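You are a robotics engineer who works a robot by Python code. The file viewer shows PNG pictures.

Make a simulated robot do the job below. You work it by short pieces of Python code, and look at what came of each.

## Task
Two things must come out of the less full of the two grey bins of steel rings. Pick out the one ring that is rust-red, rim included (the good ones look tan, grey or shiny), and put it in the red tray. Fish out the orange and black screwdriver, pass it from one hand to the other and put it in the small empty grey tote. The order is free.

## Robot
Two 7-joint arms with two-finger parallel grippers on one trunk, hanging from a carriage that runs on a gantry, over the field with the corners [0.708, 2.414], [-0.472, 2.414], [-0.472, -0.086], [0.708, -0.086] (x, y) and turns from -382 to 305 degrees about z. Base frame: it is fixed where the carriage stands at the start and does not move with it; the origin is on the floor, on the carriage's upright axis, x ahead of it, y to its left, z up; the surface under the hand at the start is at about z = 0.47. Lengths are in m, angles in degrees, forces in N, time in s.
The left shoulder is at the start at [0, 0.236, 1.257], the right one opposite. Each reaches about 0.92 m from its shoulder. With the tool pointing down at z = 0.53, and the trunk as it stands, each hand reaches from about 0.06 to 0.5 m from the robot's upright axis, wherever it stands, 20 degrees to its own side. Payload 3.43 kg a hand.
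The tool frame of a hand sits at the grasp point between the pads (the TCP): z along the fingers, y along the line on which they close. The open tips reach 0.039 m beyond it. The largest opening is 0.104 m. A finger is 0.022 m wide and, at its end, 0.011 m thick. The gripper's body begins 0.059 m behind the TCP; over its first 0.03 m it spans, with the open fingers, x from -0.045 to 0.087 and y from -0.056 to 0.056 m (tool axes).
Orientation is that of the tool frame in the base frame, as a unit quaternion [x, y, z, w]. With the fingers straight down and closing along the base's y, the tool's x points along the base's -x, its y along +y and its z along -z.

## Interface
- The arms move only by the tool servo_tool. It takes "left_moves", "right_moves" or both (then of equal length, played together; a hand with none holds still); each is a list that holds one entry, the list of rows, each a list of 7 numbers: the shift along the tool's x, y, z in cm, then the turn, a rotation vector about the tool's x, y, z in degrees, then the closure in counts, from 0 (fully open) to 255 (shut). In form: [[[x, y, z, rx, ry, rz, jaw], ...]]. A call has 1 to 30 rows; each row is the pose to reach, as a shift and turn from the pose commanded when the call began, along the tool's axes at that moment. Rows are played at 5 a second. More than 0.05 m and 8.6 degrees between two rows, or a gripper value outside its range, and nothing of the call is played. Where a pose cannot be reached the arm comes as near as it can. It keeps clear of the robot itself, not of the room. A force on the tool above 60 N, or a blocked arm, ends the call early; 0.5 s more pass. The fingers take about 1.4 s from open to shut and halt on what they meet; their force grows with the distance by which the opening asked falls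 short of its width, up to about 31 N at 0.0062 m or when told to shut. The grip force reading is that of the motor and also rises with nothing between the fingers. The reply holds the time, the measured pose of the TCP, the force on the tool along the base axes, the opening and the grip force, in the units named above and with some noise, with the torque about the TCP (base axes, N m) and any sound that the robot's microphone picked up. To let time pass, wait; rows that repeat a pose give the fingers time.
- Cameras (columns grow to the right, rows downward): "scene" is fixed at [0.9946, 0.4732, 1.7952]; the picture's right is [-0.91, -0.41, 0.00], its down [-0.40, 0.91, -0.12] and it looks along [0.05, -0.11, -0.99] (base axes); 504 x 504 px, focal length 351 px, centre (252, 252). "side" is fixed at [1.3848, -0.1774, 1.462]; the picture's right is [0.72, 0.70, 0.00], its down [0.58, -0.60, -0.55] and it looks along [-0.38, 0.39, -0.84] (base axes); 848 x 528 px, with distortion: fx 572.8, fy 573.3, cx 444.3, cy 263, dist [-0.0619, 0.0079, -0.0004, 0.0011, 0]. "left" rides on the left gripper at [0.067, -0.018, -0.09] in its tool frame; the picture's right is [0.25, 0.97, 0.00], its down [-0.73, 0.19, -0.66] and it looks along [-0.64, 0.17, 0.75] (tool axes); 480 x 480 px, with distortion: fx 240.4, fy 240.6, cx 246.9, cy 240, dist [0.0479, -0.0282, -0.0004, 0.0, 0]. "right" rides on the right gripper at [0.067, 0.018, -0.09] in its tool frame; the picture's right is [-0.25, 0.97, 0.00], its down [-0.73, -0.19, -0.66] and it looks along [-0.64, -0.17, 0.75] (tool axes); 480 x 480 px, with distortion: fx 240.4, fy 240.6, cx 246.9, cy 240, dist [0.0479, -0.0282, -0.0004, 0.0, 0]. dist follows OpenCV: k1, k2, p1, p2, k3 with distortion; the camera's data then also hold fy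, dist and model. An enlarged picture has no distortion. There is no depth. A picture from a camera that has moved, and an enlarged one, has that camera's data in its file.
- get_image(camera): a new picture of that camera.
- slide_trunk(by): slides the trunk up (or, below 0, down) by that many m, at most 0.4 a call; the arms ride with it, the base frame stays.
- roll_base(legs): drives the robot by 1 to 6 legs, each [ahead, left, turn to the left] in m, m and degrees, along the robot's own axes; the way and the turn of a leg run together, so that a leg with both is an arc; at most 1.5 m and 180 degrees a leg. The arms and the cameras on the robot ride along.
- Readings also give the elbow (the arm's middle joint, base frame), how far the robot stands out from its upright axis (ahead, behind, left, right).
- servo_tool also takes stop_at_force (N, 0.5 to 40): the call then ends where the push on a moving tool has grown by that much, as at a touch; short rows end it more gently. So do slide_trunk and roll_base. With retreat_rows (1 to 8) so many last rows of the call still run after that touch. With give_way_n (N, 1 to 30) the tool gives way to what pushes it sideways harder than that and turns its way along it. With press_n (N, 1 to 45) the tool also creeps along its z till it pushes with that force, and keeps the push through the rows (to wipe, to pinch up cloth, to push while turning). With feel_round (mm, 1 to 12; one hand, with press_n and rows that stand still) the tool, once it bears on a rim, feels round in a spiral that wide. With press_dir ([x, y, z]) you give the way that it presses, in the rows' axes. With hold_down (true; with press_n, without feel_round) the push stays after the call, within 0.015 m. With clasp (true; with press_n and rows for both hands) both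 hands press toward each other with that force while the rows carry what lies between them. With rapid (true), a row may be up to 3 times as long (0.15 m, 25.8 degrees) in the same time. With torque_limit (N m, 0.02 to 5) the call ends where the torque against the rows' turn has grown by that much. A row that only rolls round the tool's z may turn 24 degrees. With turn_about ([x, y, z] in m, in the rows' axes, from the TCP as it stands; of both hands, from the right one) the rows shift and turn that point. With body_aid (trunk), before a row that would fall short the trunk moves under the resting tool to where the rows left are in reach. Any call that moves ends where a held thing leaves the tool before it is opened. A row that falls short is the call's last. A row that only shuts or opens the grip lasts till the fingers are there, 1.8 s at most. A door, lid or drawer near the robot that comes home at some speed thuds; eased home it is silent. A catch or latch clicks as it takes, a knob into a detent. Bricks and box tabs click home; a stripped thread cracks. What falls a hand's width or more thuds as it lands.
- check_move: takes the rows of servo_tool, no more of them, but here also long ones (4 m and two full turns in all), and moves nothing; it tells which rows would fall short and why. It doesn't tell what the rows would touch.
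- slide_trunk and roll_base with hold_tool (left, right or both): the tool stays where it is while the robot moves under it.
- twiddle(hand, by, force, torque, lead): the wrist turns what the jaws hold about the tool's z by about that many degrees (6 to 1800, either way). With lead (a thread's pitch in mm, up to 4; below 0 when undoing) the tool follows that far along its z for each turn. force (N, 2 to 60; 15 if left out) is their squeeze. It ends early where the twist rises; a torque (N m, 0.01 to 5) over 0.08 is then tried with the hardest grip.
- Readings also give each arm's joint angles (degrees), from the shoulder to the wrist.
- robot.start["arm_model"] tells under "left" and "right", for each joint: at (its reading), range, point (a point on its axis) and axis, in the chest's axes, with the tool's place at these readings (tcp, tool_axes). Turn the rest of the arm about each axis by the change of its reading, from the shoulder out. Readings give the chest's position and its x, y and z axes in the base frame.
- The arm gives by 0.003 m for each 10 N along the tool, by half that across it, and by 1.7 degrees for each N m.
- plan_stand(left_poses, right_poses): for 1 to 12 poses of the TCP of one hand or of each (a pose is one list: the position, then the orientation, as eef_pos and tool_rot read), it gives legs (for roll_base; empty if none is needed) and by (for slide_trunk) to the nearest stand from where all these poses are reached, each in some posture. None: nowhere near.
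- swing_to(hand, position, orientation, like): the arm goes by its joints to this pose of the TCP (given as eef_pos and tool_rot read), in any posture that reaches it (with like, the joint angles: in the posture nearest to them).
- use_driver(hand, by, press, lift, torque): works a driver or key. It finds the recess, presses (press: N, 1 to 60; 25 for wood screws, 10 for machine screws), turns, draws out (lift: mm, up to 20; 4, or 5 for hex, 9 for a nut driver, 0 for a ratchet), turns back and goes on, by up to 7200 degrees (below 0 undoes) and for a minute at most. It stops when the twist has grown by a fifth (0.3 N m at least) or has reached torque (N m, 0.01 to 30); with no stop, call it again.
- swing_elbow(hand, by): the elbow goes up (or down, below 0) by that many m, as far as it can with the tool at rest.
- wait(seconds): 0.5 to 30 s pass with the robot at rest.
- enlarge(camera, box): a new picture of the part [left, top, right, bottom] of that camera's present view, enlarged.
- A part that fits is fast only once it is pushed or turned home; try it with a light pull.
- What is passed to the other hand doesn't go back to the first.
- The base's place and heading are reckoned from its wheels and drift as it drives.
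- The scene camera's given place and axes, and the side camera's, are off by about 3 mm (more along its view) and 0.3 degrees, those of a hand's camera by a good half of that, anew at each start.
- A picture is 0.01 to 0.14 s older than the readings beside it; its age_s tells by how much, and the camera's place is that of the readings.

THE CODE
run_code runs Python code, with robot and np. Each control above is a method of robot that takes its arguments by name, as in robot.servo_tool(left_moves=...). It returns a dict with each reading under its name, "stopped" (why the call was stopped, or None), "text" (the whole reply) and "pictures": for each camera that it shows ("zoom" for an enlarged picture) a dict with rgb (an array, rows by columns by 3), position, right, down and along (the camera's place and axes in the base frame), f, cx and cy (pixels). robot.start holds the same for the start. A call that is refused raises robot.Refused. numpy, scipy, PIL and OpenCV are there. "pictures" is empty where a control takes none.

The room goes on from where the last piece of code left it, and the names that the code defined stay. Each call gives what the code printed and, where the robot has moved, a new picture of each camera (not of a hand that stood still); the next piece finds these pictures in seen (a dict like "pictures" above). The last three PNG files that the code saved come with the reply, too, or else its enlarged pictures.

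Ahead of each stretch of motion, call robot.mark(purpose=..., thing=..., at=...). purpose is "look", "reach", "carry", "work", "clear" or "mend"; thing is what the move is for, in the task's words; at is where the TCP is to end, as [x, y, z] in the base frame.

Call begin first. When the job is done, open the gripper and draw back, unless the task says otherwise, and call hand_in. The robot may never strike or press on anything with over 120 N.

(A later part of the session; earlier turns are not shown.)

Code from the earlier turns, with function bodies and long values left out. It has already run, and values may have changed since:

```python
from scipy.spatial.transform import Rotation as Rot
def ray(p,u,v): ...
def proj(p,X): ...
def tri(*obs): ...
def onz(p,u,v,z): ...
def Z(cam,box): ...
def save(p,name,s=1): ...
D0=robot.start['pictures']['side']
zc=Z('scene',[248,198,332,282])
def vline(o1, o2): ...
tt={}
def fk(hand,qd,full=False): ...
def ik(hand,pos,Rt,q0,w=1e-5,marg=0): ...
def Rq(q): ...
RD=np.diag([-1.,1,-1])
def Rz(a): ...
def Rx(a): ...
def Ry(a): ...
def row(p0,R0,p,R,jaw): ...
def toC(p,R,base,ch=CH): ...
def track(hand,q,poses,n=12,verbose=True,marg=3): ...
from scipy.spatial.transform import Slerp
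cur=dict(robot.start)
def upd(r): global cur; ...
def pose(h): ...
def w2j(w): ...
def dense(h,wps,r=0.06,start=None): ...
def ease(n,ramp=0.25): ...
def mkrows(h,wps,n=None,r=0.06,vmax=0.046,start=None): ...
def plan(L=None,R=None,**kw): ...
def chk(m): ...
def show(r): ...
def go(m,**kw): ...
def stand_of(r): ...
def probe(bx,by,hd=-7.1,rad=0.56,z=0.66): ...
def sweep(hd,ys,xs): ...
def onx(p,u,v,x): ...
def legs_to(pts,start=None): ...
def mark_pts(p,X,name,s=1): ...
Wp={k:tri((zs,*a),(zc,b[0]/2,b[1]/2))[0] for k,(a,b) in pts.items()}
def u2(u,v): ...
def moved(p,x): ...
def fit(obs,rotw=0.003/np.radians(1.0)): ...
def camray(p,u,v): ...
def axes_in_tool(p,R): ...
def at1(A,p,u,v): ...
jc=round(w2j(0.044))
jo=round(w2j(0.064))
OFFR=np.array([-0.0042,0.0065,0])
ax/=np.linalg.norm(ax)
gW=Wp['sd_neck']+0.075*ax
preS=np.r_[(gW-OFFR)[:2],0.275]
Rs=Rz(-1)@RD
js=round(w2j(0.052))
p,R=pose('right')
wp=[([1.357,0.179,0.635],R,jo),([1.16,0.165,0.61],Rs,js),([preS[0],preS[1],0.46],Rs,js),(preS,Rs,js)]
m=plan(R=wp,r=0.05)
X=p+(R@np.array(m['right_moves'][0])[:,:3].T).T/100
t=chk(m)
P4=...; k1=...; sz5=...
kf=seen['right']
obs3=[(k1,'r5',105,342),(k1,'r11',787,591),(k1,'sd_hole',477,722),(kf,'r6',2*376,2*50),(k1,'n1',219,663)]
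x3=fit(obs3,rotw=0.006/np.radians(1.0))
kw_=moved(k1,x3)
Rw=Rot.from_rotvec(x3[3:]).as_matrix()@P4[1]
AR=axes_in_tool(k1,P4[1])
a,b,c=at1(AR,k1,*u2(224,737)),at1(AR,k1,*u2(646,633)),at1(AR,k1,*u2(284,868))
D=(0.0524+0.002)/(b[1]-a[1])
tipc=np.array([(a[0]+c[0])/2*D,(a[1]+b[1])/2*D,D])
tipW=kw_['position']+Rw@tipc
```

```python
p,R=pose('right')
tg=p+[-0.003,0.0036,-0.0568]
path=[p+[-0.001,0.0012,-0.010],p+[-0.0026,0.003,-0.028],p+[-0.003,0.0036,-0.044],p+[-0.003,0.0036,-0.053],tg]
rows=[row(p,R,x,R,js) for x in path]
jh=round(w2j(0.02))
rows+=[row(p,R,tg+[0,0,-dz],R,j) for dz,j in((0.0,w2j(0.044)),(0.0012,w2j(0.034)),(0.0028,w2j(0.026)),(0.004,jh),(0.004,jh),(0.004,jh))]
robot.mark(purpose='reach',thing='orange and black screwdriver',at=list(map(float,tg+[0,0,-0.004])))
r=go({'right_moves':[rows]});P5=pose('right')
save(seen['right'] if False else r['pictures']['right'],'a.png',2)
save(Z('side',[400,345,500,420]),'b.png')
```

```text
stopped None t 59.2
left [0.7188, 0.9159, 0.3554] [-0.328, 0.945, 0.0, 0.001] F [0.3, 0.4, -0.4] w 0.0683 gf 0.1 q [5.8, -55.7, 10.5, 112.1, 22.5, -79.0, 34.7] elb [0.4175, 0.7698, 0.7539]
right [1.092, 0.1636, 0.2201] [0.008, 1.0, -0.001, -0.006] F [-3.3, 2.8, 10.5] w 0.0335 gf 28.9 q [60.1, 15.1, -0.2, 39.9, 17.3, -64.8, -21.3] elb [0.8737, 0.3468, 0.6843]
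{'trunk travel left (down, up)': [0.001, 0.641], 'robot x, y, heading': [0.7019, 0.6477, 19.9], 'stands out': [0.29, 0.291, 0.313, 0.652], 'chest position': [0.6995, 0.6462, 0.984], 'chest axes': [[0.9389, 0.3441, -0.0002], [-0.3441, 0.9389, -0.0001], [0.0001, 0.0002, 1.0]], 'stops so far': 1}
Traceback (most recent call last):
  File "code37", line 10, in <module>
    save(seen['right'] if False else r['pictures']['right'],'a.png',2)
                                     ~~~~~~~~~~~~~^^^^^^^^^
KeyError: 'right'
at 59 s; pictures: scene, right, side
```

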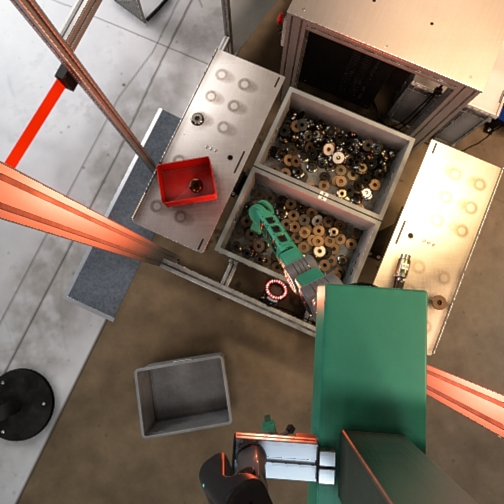

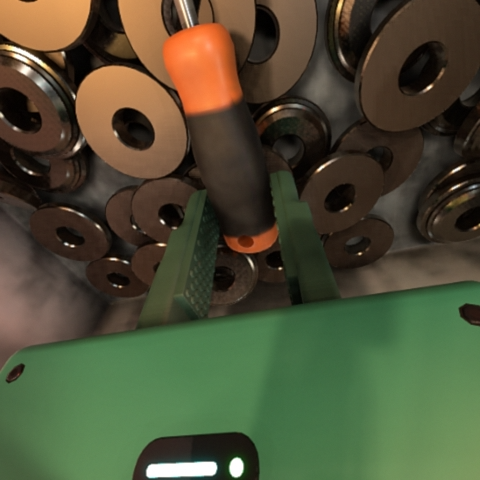

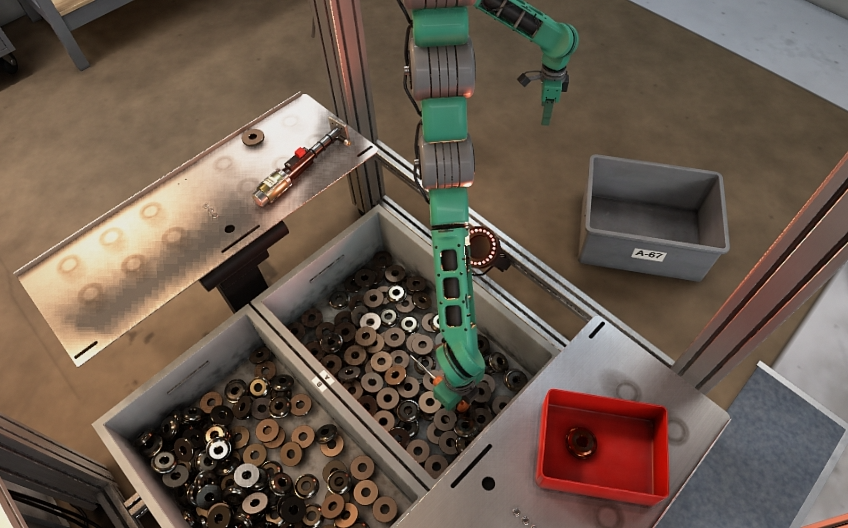

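```python
def chest():
    return np.array(cur['chest position']),Rz(cur['robot x, y, heading'][2])
def recv_frame(t,n0,tilt=35):
    n=n0-t*(n0@t);n/=np.linalg.norm(n);c,s=np.cos(np.radians(tilt)),np.sin(np.radians(tilt))
    z=c*n-s*t;x=c*t+s*n;return np.c_[x,np.cross(z,x),z]
C,B=chest()
Hc=np.array([0.49,-0.01,-0.39]);RrC=Ry(-8)@Rx(48)@RD
tC=RrC@np.array([0.995,0,0.095]);tC/=np.linalg.norm(tC)
pRC=Hc-0.017*RrC[:,2];GC=Hc+0.055*tC
RlC=recv_frame(tC,Rx(-55)@np.array([0,0,-1.]));pLC=GC-0.015*RlC[:,2];pLpre=pLC-0.08*RlC[:,2]
print('angle between hands',np.degrees(np.arccos(RlC[:,2]@RrC[:,2])),RlC[:,2],tC)
track('right',np.array(cur['right_joint angles']),[('up',*toC([1.085,0.175,0.42],RD,(C[0],C[1],20),C[2])),('H',pRC,RrC),('off',pRC-0.08*RrC[:,2],RrC)])
track('left',np.array(cur['left_joint angles']),[('pre',pLpre,RlC),('H',pLC,RlC)])
pRw,Rrw,pLw,Rlw=C+B@pRC,B@RrC,C+B@pLpre,B@RlC;print(pRw,pLw)
p,R=pose('right');sl=Slerp([0,1],Rot.from_matrix([R,Rrw]))
pl,Rl=pose('left')
jl=round(w2j(0.058))
mH=plan(R=[([1.088,0.168,0.40],R,jh),([1.11,0.40,0.56],sl(0.35).as_matrix(),jh),(pRw,Rrw,jh)],L=[(pLw,Rlw,jl)],r=0.09)
X=p+(R@np.array(mH['right_moves'][0])[:,:3].T).T/100;print(np.round(X,3))
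t=chk(mH)
```

```text
angle between hands 104.2799231168647 [ 0.6066 -0.716  -0.3455] [-0.9769  0.0706 -0.2015]
right up [  59.  -15.   22.   82.   35. -109.   -4.] err 0.0000 elbow [ 0.009 -0.251 -0.312]
right H [  -7.   -6.   36.   73.   81. -107.   42.] err 0.0000 elbow [ 0.095 -0.225 -0.282]
right off [   1.   -9.   43.   76.   91. -122.   50.] err 0.0000 elbow [ 0.094 -0.237 -0.274]
left pre [ -5. -40.  18. 117.  75. -59.   9.] err 0.0000 elbow [-0.129  0.247 -0.289]
left H [-15. -28.  17. 105.  67. -49.  12.] err 0.0000 elbow [-0.069  0.254 -0.308]
[1.1665 0.7912 0.6053] [1.0345 0.8333 0.6157]
[[1.092 0.164 0.231]
 [1.091 0.164 0.25 ]
 [1.091 0.165 0.276]
 [1.09  0.166 0.311]
 [1.09  0.171 0.351]
 [1.09  0.186 0.39 ]
 [1.092 0.209 0.423]
 [1.095 0.242 0.451]
 [1.099 0.28  0.477]
 [1.102 0.317 0.503]
 [1.106 0.355 0.527]
 [1.11  0.395 0.546]
 [1.116 0.437 0.56 ]
 [1.122 0.48  0.569]
 [1.128 0.525 0.574]
 [1.135 0.57  0.58 ]
 [1.141 0.615 0.585]
 [1.148 0.66  0.59 ]
 [1.154 0.702 0.595]
 [1.158 0.736 0.599]
 [1.162 0.762 0.602]
 [1.165 0.781 0.604]
 [1.166 0.791 0.605]]
23 rows: every row is in reach
at 59 s; pictures: scene, side
```

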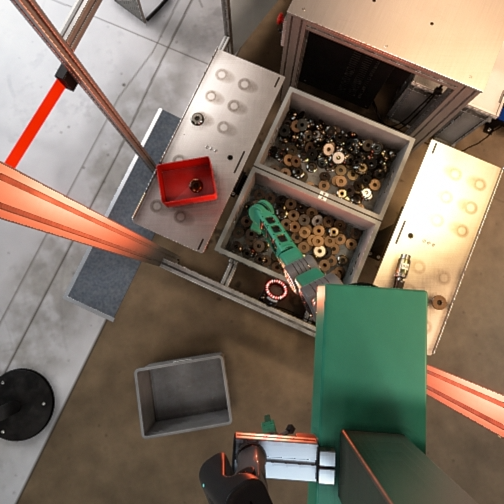

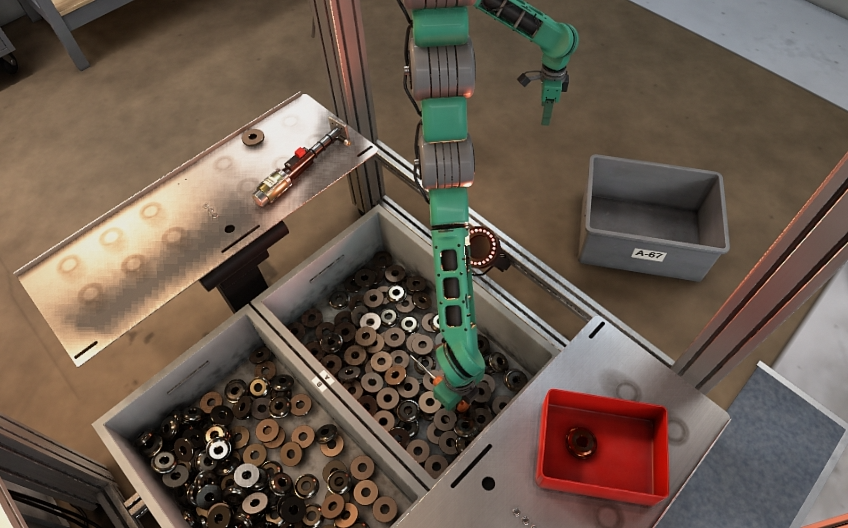

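```python
robot.mark(purpose='carry',thing='orange and black screwdriver (to the other hand)',at=list(map(float,pRw)))
r=go(mH)
PL,PR=pose('left'),pose('right')
lf=robot.get_image(camera='left')['pictures']['left'];rf=robot.get_image(camera='right')['pictures']['right']
save(lf,'a.png',2);save(rf,'b.png',2)
u,v=proj(D0,PR[0])[0];print(u,v)
sh=Z('side',[int(u-110),max(0,int(v-65)),int(u+50),max(0,int(v-65))+100]);save(sh,'c.png')
```

```text
stopped None t 64.5
left [1.0354, 0.8333, 0.6167] [-0.202, 0.794, -0.401, 0.409] F [0.0, 0.4, 0.5] w 0.0581 gf 0.0 q [-4.5, -36.8, 12.8, 119.4, 75.2, -60.3, 9.5] elb [0.4948, 0.8329, 0.6917]
right [1.1606, 0.7908, 0.6028] [-0.188, 0.893, 0.41, -0.003] F [0.2, -0.9, -0.3] w 0.0335 gf 29.1 q [-6.9, -8.4, 37.7, 73.1, 79.9, -106.1, 41.0] elb [0.8638, 0.4632, 0.7031]
{'trunk travel left (down, up)': [0.001, 0.641], 'robot x, y, heading': [0.7019, 0.6477, 19.9], 'stands out': [0.522, 0.186, 0.312, 0.315], 'chest position': [0.6996, 0.6463, 0.9839], 'chest axes': [[0.9389, 0.3441, -0.0001], [-0.3441, 0.9389, 0.0], [0.0001, 0.0, 1.0]], 'stops so far': 1}
690.5606770067926 146.91647788833012
at 65 s; pictures: scene, right, left, side, a.png, b.png, c.png
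```

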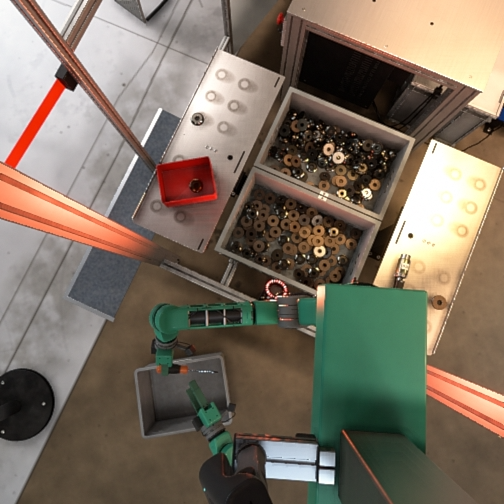

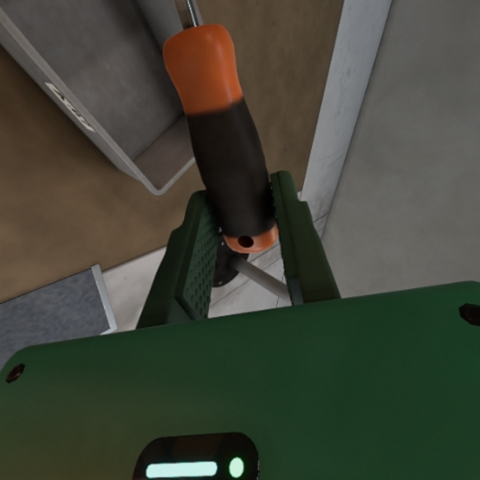

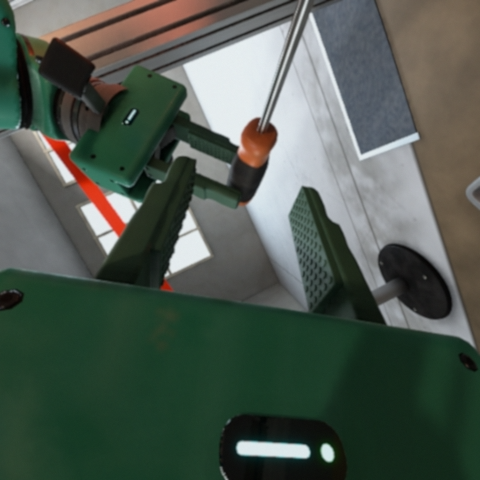

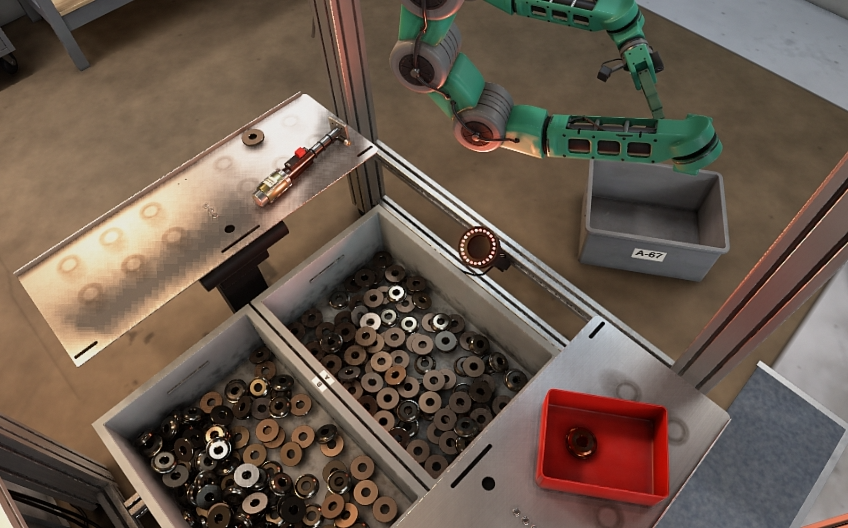

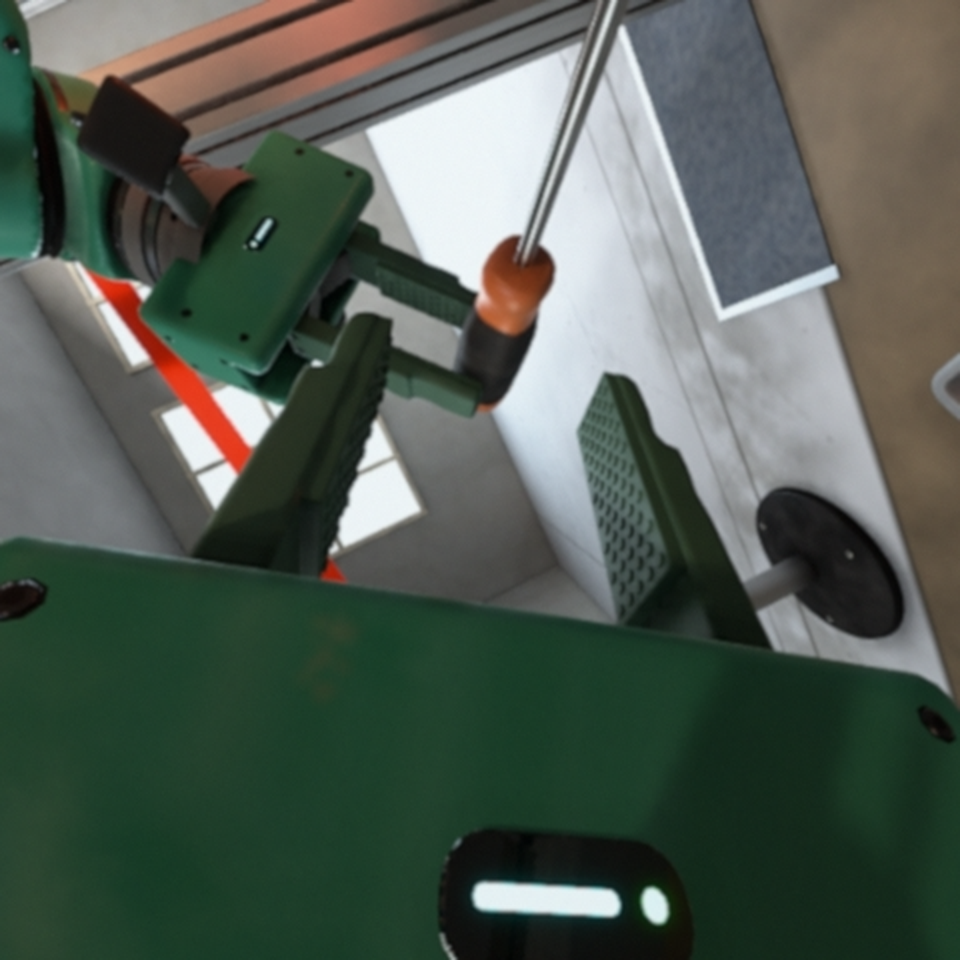

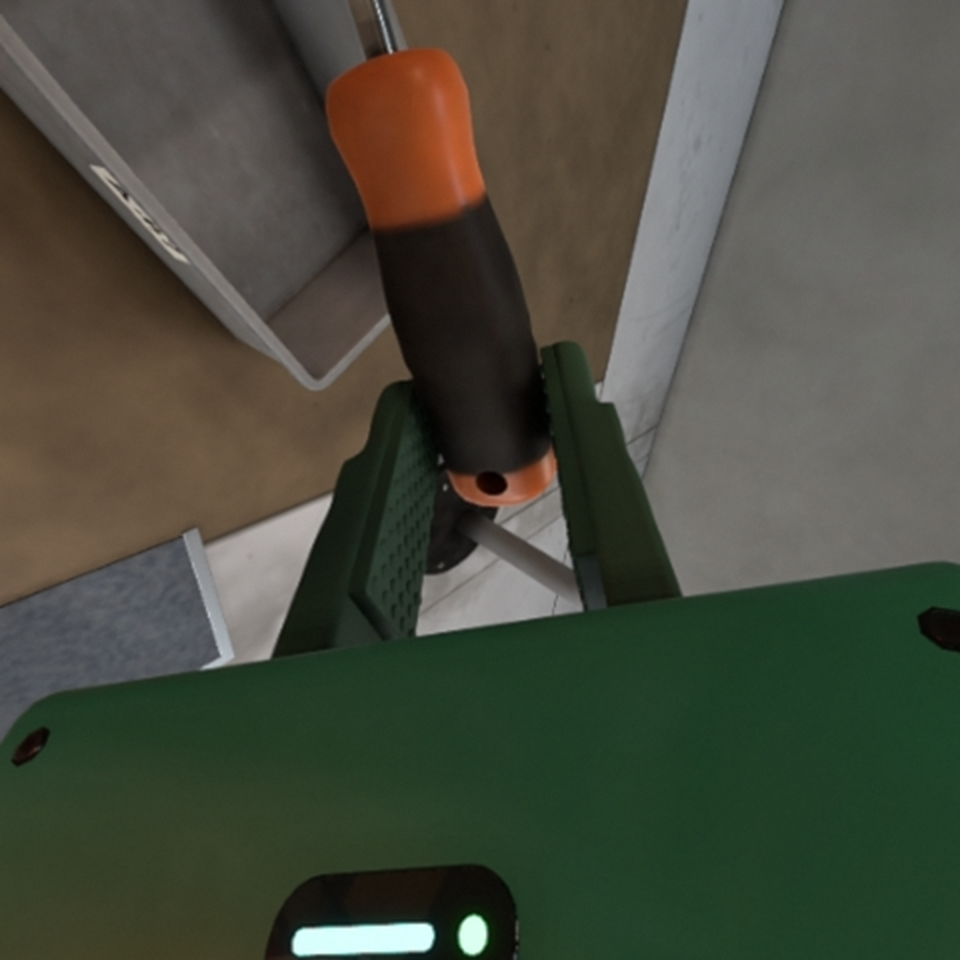

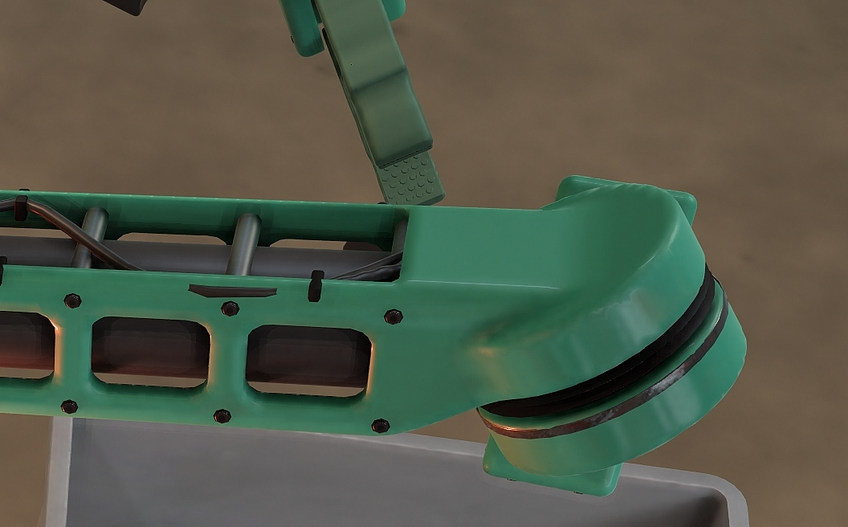

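```python
def plane(p,a,b):
    o,d1=ray(p,*u2(*a));_,d2=ray(p,*u2(*b));n=np.cross(d1,d2);return o,n/np.linalg.norm(n)
oL,nL=plane(lf,(610,0),(523,262));oR,nR=plane(rf,(379,0),(501,478))
tW=np.cross(nL,nR);tW/=np.linalg.norm(tW);tW*=np.sign(tW@PR[1][:,0])
o,d=ray(lf,*u2(523,262));neck=o+d*((oR-o)@nR)/(d@nR)
print('dir in right tool',PR[1].T@tW,'neck in right tool',PR[1].T@(neck-PR[0]))
print('neck by both',tri((lf,*u2(523,262)),(rf,*u2(393,58))))
neck2=tri((lf,*u2(523,262)),(rf,*u2(393,58)))[0];print(PR[1].T@(neck2-PR[0]))
# expected from the grasp
print('planned neck',PR[0]+PR[1]@np.array([0.0746,0,0.017+0.007]))
print('dir in left tool',PL[1].T@tW,'neck in left tool',PL[1].T@(neck-PL[0]),PL[1].T@(neck2-PL[0]))
# left fingertips
AL=axes_in_tool(lf,PL[1]);lz=Z('left',[165,95,345,275]);save(lz,'a.png',2)
sc=Z('scene',[150,340,234,424]);save(sc,'b.png',2)
```

```text
dir in right tool [0.9975 0.047  0.0531] neck in right tool [ 0.0705 -0.0003  0.0283]
neck by both (array([1.0908, 0.7874, 0.5732]), [0.0001, 0.0001])
[ 0.0704 -0.0004  0.0283]
planned neck [1.0874 0.7831 0.5758]
dir in left tool [ 0.8033 -0.0485 -0.5936] neck in left tool [0.0186 0.0079 0.0814] [0.0187 0.0079 0.0815]
at 65 s; pictures: a.png, b.png
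```

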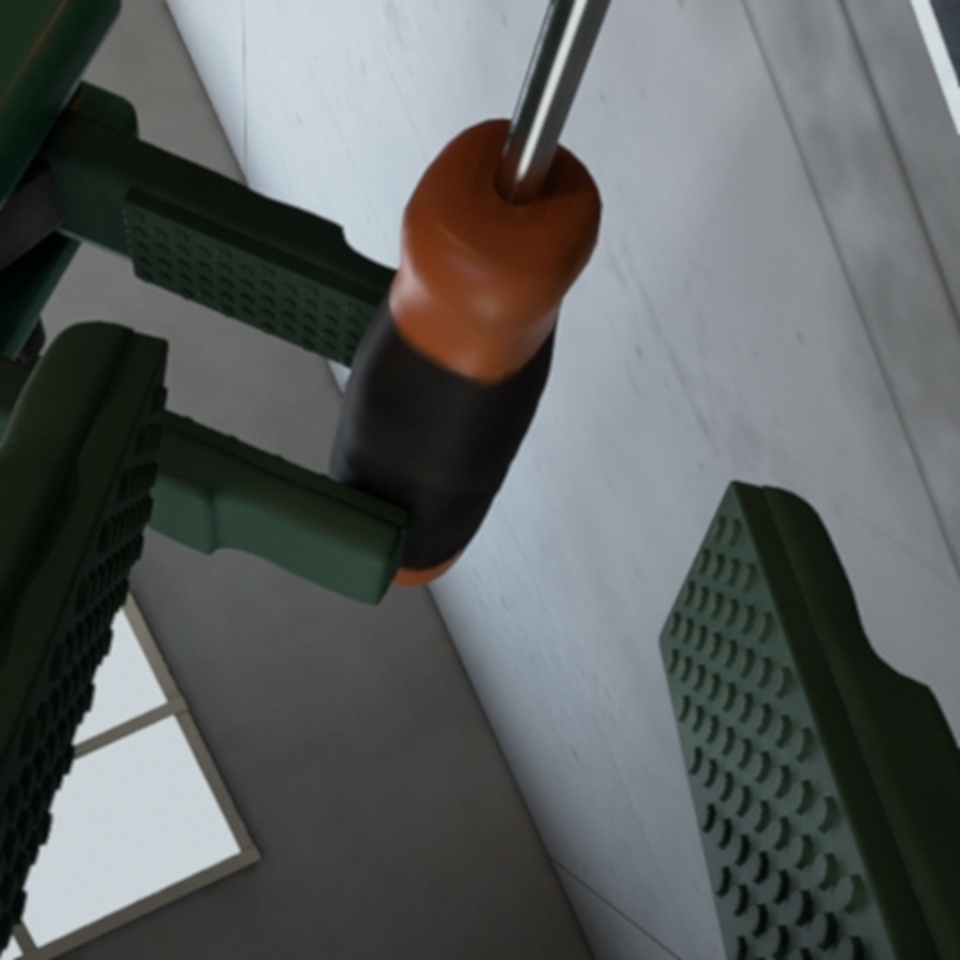

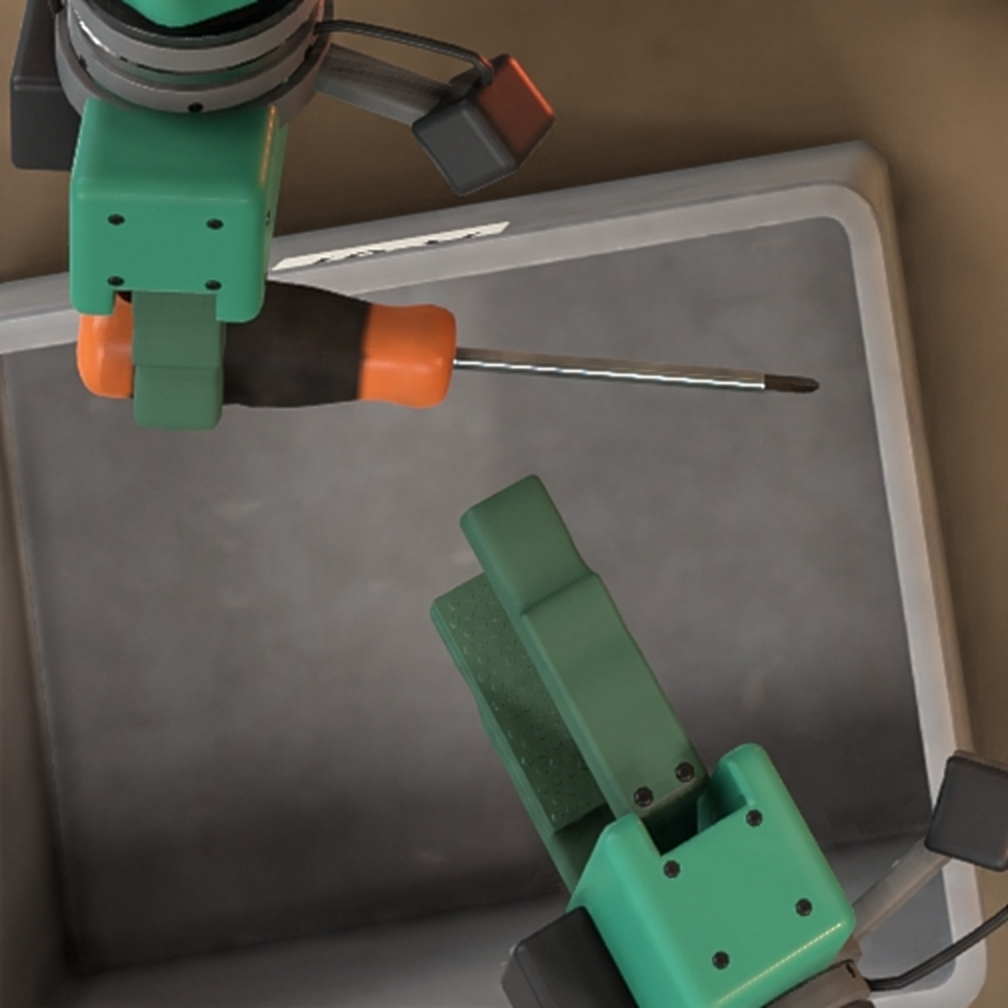

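```python
AL=axes_in_tool(lz,PL[1]);a,b,c=at1(AL,lz,*u2(166,341)),at1(AL,lz,*u2(733,483)),at1(AL,lz,*u2(659,637))
D=(0.0581+0.002)/(b[1]-a[1]);tipc=np.array([(b[0]+c[0])/2*D,(a[1]+b[1])/2*D,D])+PL[1].T@(lz['position']-PL[0]);print('left tip centre as the camera has it',tipc)
corr=PL[1]@np.array([tipc[0],tipc[1],0])
tU=tW+0.0*PR[1][:,0];tU=tU-0.5*PR[1][:,1]*(tU@PR[1][:,1]);tU/=np.linalg.norm(tU)
G=neck-0.019*tU-corr
n0=-PR[1][:,1]*np.cos(np.radians(3))-PR[1][:,2]*np.sin(np.radians(3))
Rl2=recv_frame(tU,n0,34);pL2=G-0.0135*Rl2[:,2]
print('target in left tool',PL[1].T@(pL2-PL[0]),np.degrees(Rot.from_matrix(PL[1].T@Rl2).as_rotvec()))
jl2=round(w2j(0.048))
m=plan(L=[(pL2-0.04*Rl2[:,2],Rl2,jl),(pL2,Rl2,jl2)],n=7,r=0.015)
t=chk(m)
if 'every row' in t:
    robot.mark(purpose='reach',thing='orange and black screwdriver (take it over)',at=list(map(float,pL2)))
    r=go(m)
    PL,PR=pose('left'),pose('right')
    lz2=Z('left',[145,60,365,280]);save(lz2,'a.png',2)
    save(Z('scene',[150,340,234,424]),'b.png',2)
    rf2=robot.get_image(camera='right')['pictures']['right'];save(rf2,'c.png',2)
```

```text
left tip centre as the camera has it [-0.0008  0.0027  0.0333]
target in left tool [0.0037 0.0037 0.0791] [-10.1518   1.3754   4.0135]
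7 rows: every row is in reach
stopped None t 66.6
left [1.0975, 0.7976, 0.5838] [-0.205, 0.838, -0.316, 0.395] F [0.5, -0.2, -0.5] w 0.0479 gf 0.1 q [-18.8, -27.5, 15.9, 109.4, 46.7, -52.2, 27.9] elb [0.5492, 0.867, 0.6744]
right [1.1606, 0.7908, 0.6027] [-0.188, 0.893, 0.41, -0.003] F [0.4, 1.0, -1.9] w 0.0335 gf 28.9 q [-6.9, -8.4, 37.7, 73.1, 79.9, -106.1, 41.1] elb [0.863, 0.4628, 0.7036]
{'trunk travel left (down, up)': [0.001, 0.641], 'robot x, y, heading': [0.7019, 0.6477, 19.9], 'stands out': [0.522, 0.154, 0.332, 0.315], 'chest position': [0.6996, 0.6464, 0.9839], 'chest axes': [[0.9389, 0.3441, -0.0001], [-0.3441, 0.9389, 0.0], [0.0001, 0.0, 1.0]], 'stops so far': 1}
at 67 s; pictures: scene, left, side, a.png, b.png, c.png
```

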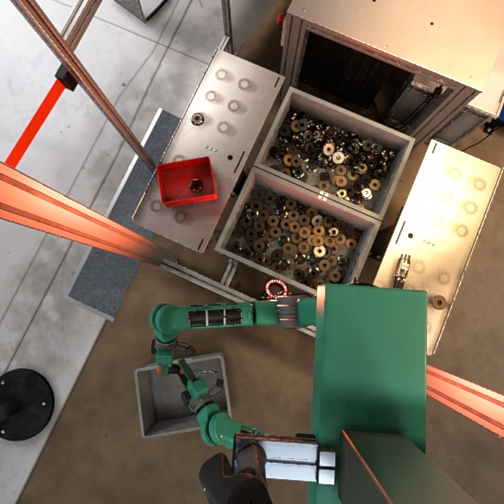

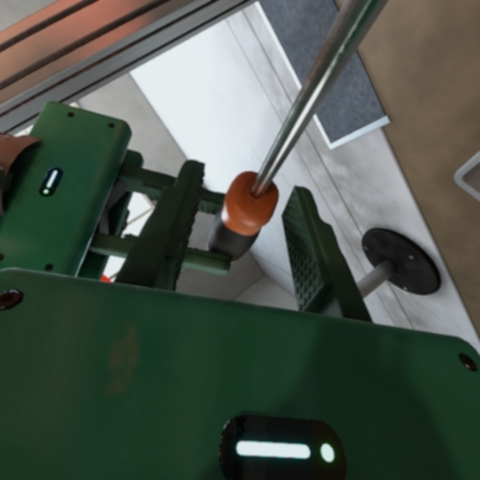

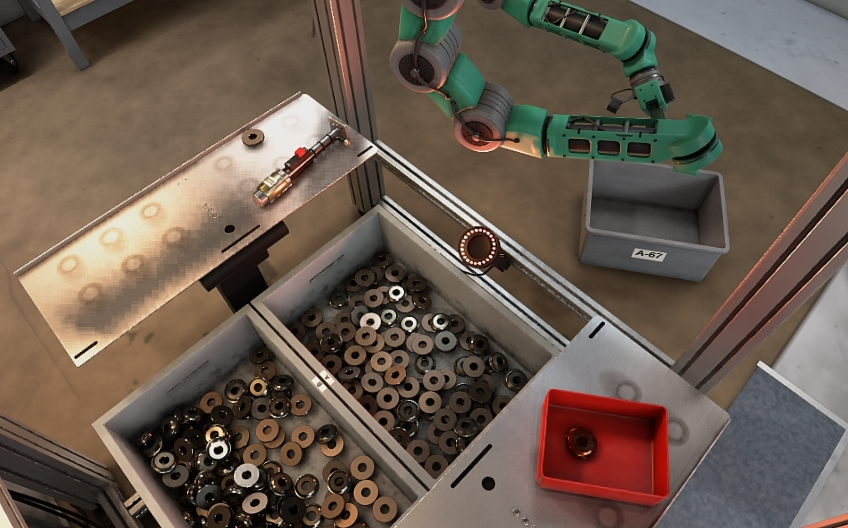

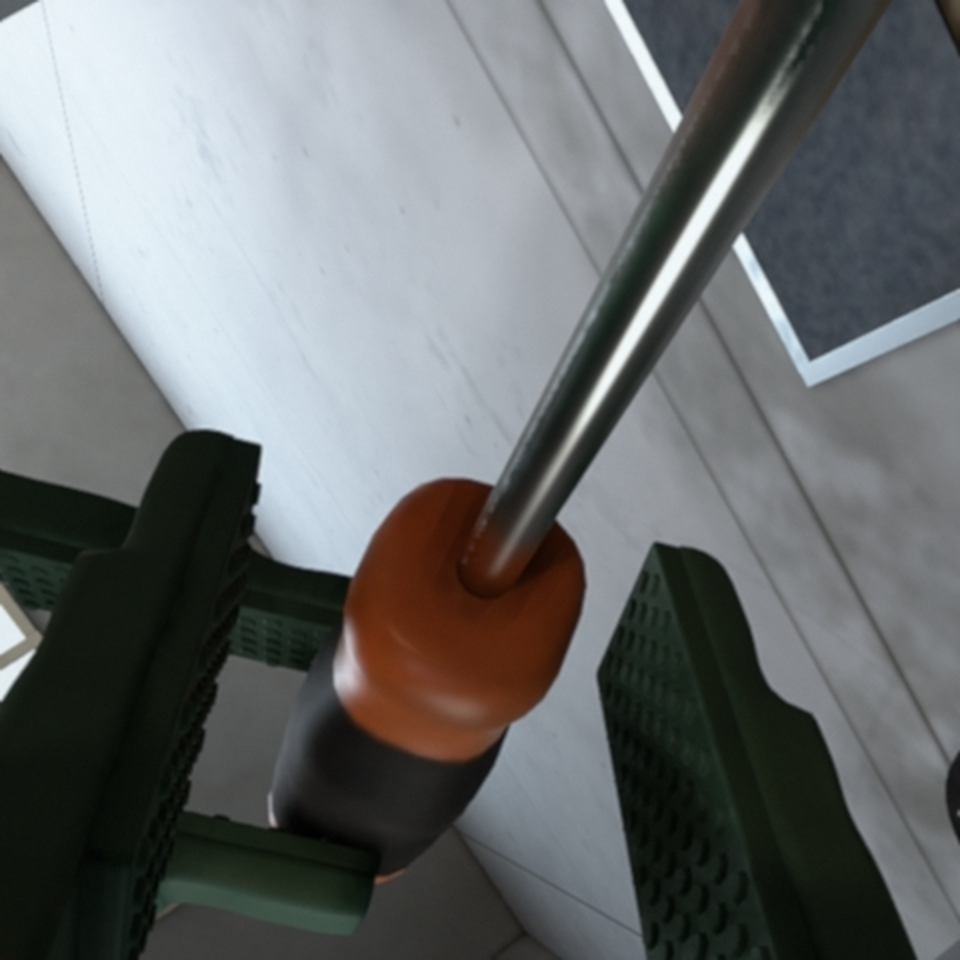

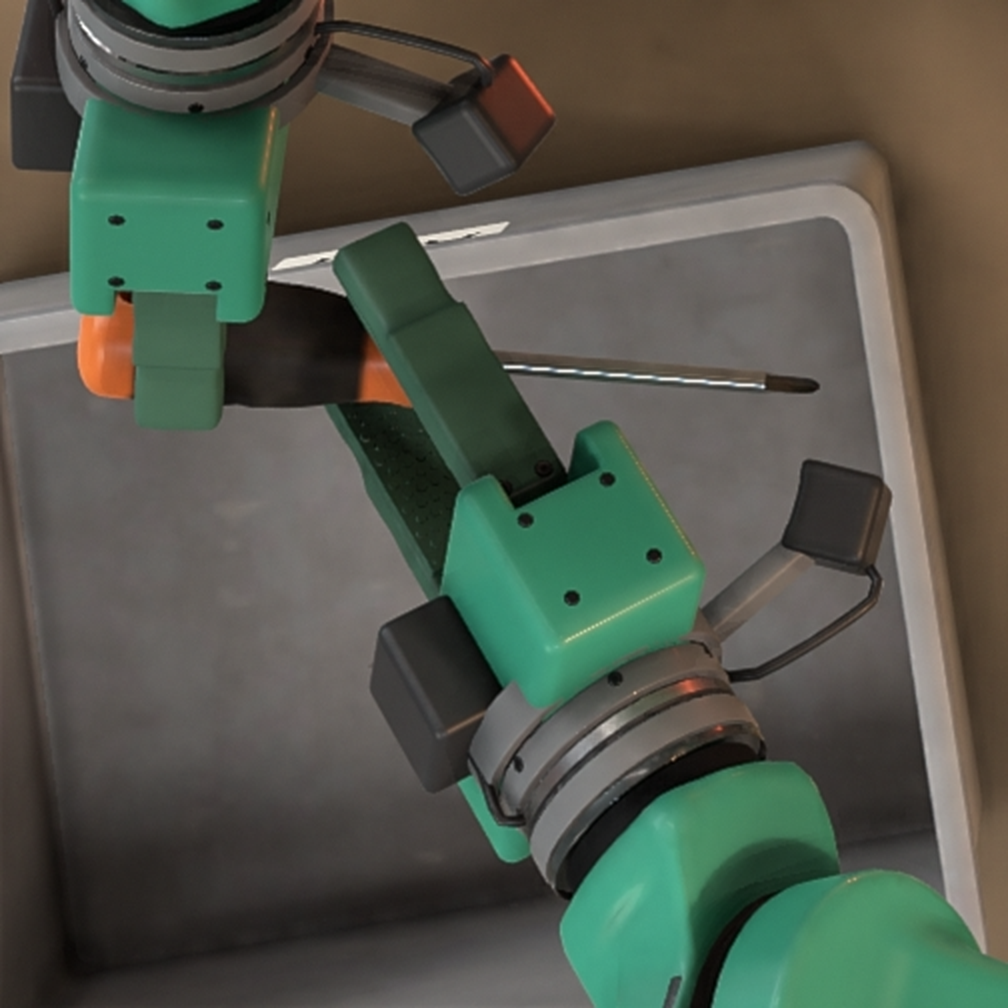

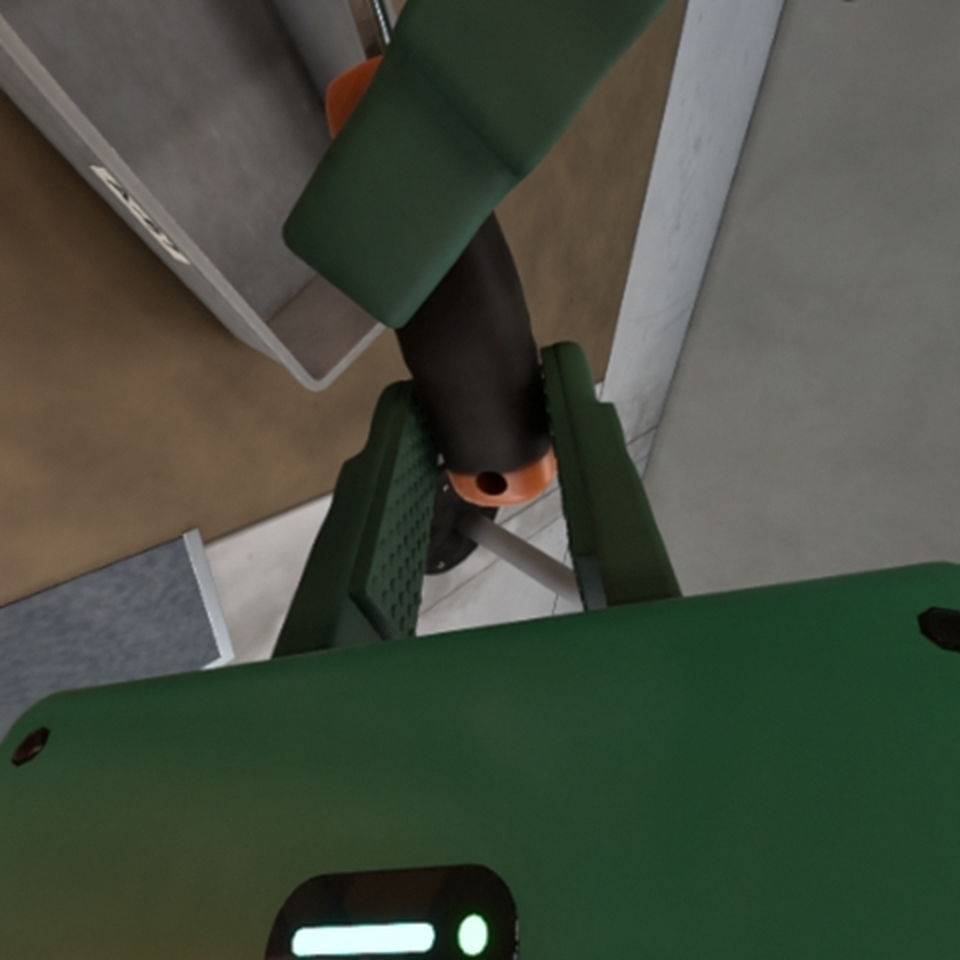

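```python
AL=axes_in_tool(lz2,PL[1]);a,b,c=at1(AL,lz2,*u2(260,445)),at1(AL,lz2,*u2(655,544)),at1(AL,lz2,*u2(598,676))
D=(0.0479+0.002)/(b[1]-a[1]);tipc=np.array([(b[0]+c[0])/2*D,(a[1]+b[1])/2*D,D])+PL[1].T@(lz2['position']-PL[0]);print('tip centre',tipc)
nk,e=tri((lz2,*u2(488,575)),(rf2,*u2(393,58)));nkL=PL[1].T@(nk-PL[0]);print('neck',nkL,e)
oL,nL=plane(lz2,(815,0),(488,575));oR,nR=plane(rf2,(379,0),(501,478));t2=np.cross(nL,nR);t2/=np.linalg.norm(t2);t2*=np.sign(t2@PR[1][:,0]);t2L=PL[1].T@t2;print('dir',t2L)
gL=nkL-t2L*(nkL[0]-tipc[0])/t2L[0];print('axis at pad centre line',gL,'s',(nkL[0]-tipc[0])/t2L[0],'depth from tip',tipc[2]-gL[2])
dy=float(np.clip(gL[1]-tipc[1],-0.004,0.004));print('dy',dy)
jh2=round(w2j(0.012))
robot.mark(purpose='reach',thing='orange and black screwdriver (take it over)',at=list(map(float,PL[0])))
rows=[[0,100*dy*k,0,0,0,0,j] for k,j in((0.6,w2j(0.04)),(1,w2j(0.03)),(1,w2j(0.02)),(1,jh2),(1,jh2),(1,jh2))]
r=go({'left_moves':[rows]})
print(cur['left_ft_torque'],cur['right_ft_torque'])
save(Z('left',[145,60,365,280]),'a.png',2)
```

```text
tip centre [ 0.     -0.0012  0.0304]
neck [ 0.0156 -0.0005  0.0036] [0.0, 0.0]
dir [ 0.813  -0.0177 -0.582 ]
axis at pad centre line [ 0.     -0.0001  0.0148] s 0.019166650200141053 depth from tip 0.015597519280170644
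dy 0.0010403420156824704
stopped None t 68.7
left [1.0973, 0.7972, 0.5839] [-0.205, 0.838, -0.316, 0.395] F [1.7, -0.2, -0.1] w 0.0257 gf 29.9 q [-18.6, -27.5, 15.9, 109.4, 47.0, -52.3, 27.7] elb [0.5492, 0.867, 0.6744]
right [1.1606, 0.7908, 0.6027] [-0.188, 0.892, 0.41, -0.004] F [-0.9, 0.3, -1.5] w 0.0335 gf 28.8 q [-6.9, -8.4, 37.7, 73.1, 80.0, -106.1, 41.0] elb [0.8611, 0.4619, 0.7014]
{'trunk travel left (down, up)': [0.001, 0.641], 'robot x, y, heading': [0.7019, 0.6477, 19.9], 'stands out': [0.522, 0.154, 0.332, 0.315], 'chest position': [0.6997, 0.6464, 0.9839], 'chest axes': [[0.9389, 0.3441, 0.0], [-0.3441, 0.9389, 0.0], [0.0, 0.0, 1.0]], 'stops so far': 1}
[-0.02, -0.03, -0.03] [0.02, -0.06, -0.03]
at 69 s; pictures: scene, left, side, a.png
```

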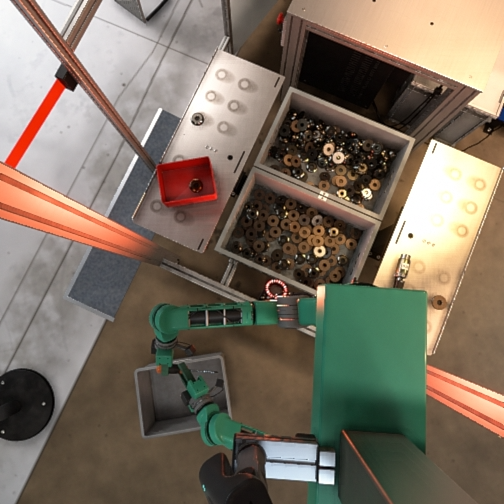

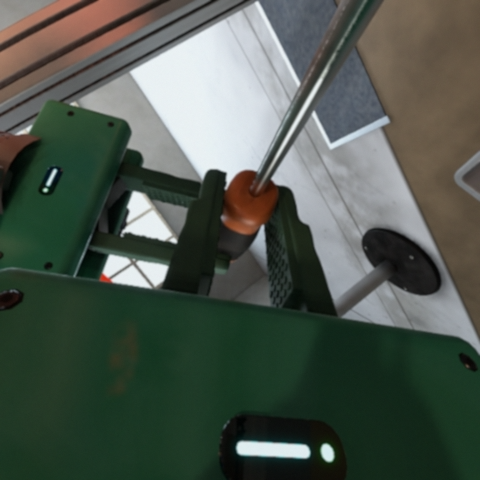

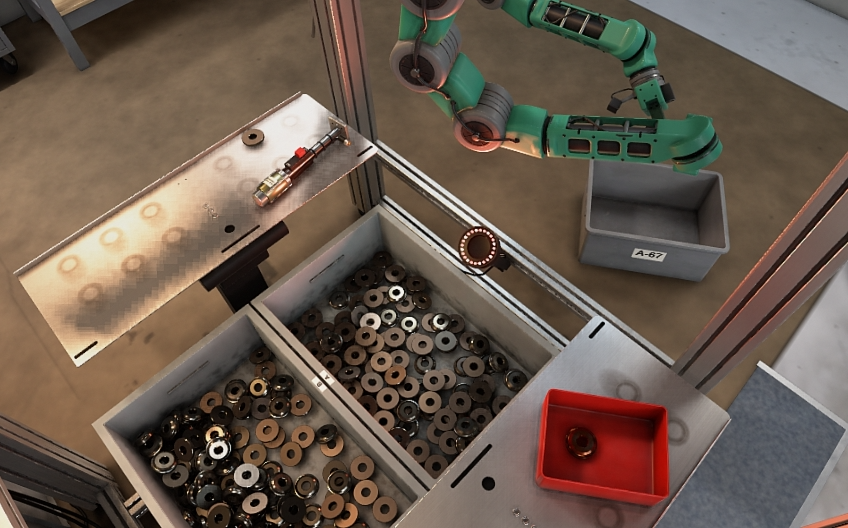

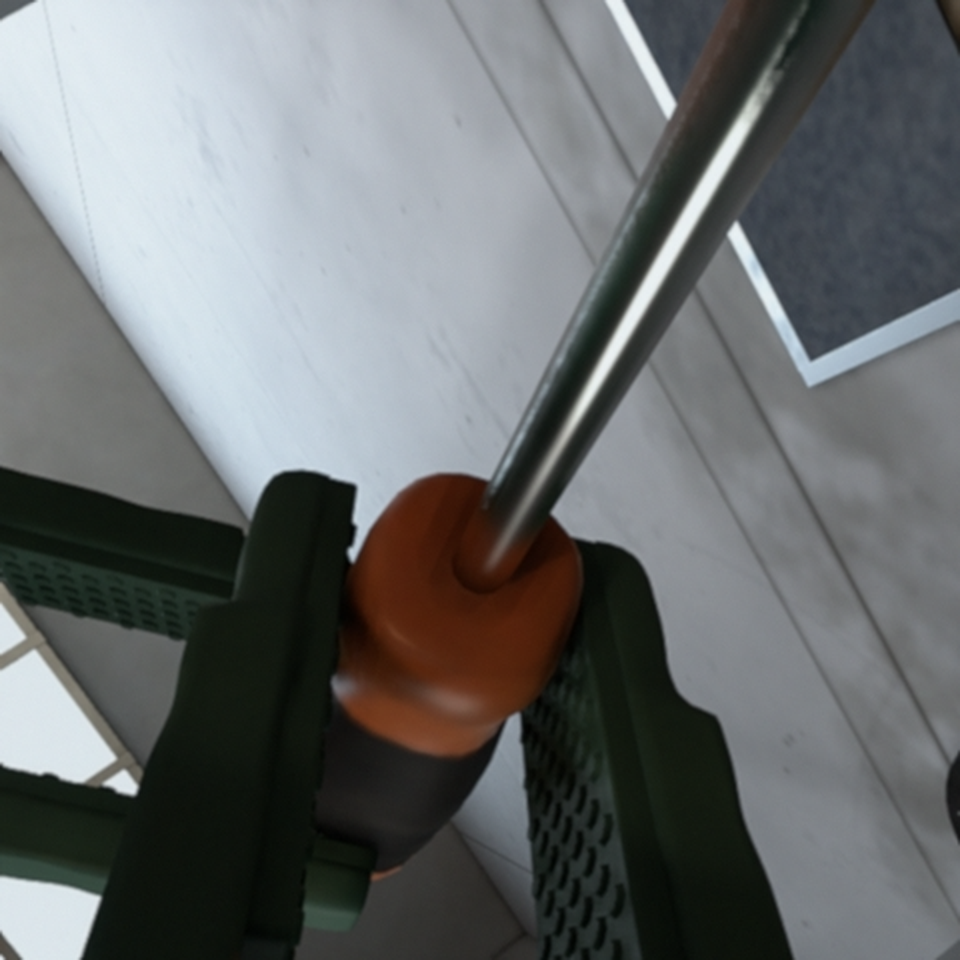

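```python
p,R=pose('right');jr=round(w2j(0.062))
robot.mark(purpose='clear',thing='orange and black screwdriver (right hand lets go)',at=list(map(float,p-0.07*R[:,2])))
rows=[[0,0,0,0,0,0,w2j(0.045)],[0,0,0,0,0,0,jr],[0,0,0,0,0,0,jr],[0,0,-0.3,0,0,0,jr],[0,0,-1.6,0,0,0,jr],[0,0,-3.8,0,0,0,jr],[0,0,-5.8,0,0,0,jr],[0,0,-7,0,0,0,jr]]
r=go({'right_moves':[rows]})
save(Z('left',[145,60,365,280]),'a.png')
save(Z('scene',[150,330,234,414]),'b.png')
# tote stand and the left hand's carrying pose
n1=tt['b']-tt['a']+tt['c']-tt['d'];n1[2]=0;n1/=np.linalg.norm(n1);n2=np.array([n1[1],-n1[0],0])
placeW=tt['a']+0.108*n1+0.158*n2;print(placeW,n1)
baseT=(0.703,0.87,-70);yawT=np.degrees(np.arctan2(n2[1],n2[0]))
pT,RT=toC([placeW[0]+0.003,placeW[1]-0.007,0.076],Rz(yawT)@RD,baseT,0.984);print(pT,yawT)
pA=pT+[0,0,0.27]
track('left',np.array(cur['left_joint angles']),[('mid',np.array([0.22,0.25,-0.55]),RT),('above',pA,RT),('place',pT,RT)],marg=1)
C,B=chest()
pl,Rl=pose('left');sl=Slerp([0,1],Rot.from_matrix([Rl,B@RT]))
mC=plan(L=[(C+B@np.array([0.26,0.22,-0.52]),sl(0.6).as_matrix(),jh2),(C+B@pA,B@RT,jh2)],r=0.1)
chk(mC)
rows=mC['left_moves'][0]
print(robot.check_move(left_moves=[rows+[row(pl,Rl,C+B@(pT+[0,0,dz]),B@RT,jh2) for dz in(0.2,0.13,0.06,0.02,0.01,0.0,-0.004,-0.008)]])['text'])
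```

```text
stopped None t 71.8
left [1.0958, 0.7969, 0.5833] [-0.205, 0.838, -0.316, 0.395] F [-0.1, 0.2, -0.1] w 0.0257 gf 30.1 q [-18.7, -27.6, 15.8, 109.4, 47.0, -52.2, 27.6] elb [0.5492, 0.867, 0.6744]
right [1.1727, 0.7398, 0.6489] [-0.188, 0.893, 0.41, -0.004] F [0.0, 0.3, -0.2] w 0.0621 gf 0.0 q [-0.3, -10.4, 41.0, 78.5, 88.6, -119.2, 48.4] elb [0.8613, 0.4516, 0.705]
{'trunk travel left (down, up)': [0.001, 0.641], 'robot x, y, heading': [0.7019, 0.6477, 19.9], 'stands out': [0.515, 0.154, 0.332, 0.307], 'chest position': [0.6996, 0.6463, 0.9839], 'chest axes': [[0.9389, 0.3441, -0.0001], [-0.3441, 0.9389, -0.0001], [0.0001, 0.0001, 1.0]], 'stops so far': 1}
[1.0357 0.9488 0.1725] [0.8403 0.5421 0.    ]
[ 0.0474  0.34   -0.908 ] -57.1746278477879
left mid [   4.  -44.   17.  114.   33. -105.   42.] err 0.0000 elbow [-0.153  0.226 -0.276]
left above [ 66. -52.   6. 112.  22. -79. -30.] err 0.0000 elbow [-0.09   0.039 -0.24 ]
left place [ 66.   3. -13.  30.   6. -23. -47.] err 0.0000 elbow [ 0.008  0.254 -0.327]
15 rows: every row is in reach
left hand would fall short: row 23 (row 23: the arm is stretched; short by 0.004 m and 0.0 degrees; no clear posture reaches the last pose from here; with body_aid the robot looks for a place from which the rows are in reach)
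at 72 s; pictures: scene, right, side, a.png, b.png
```

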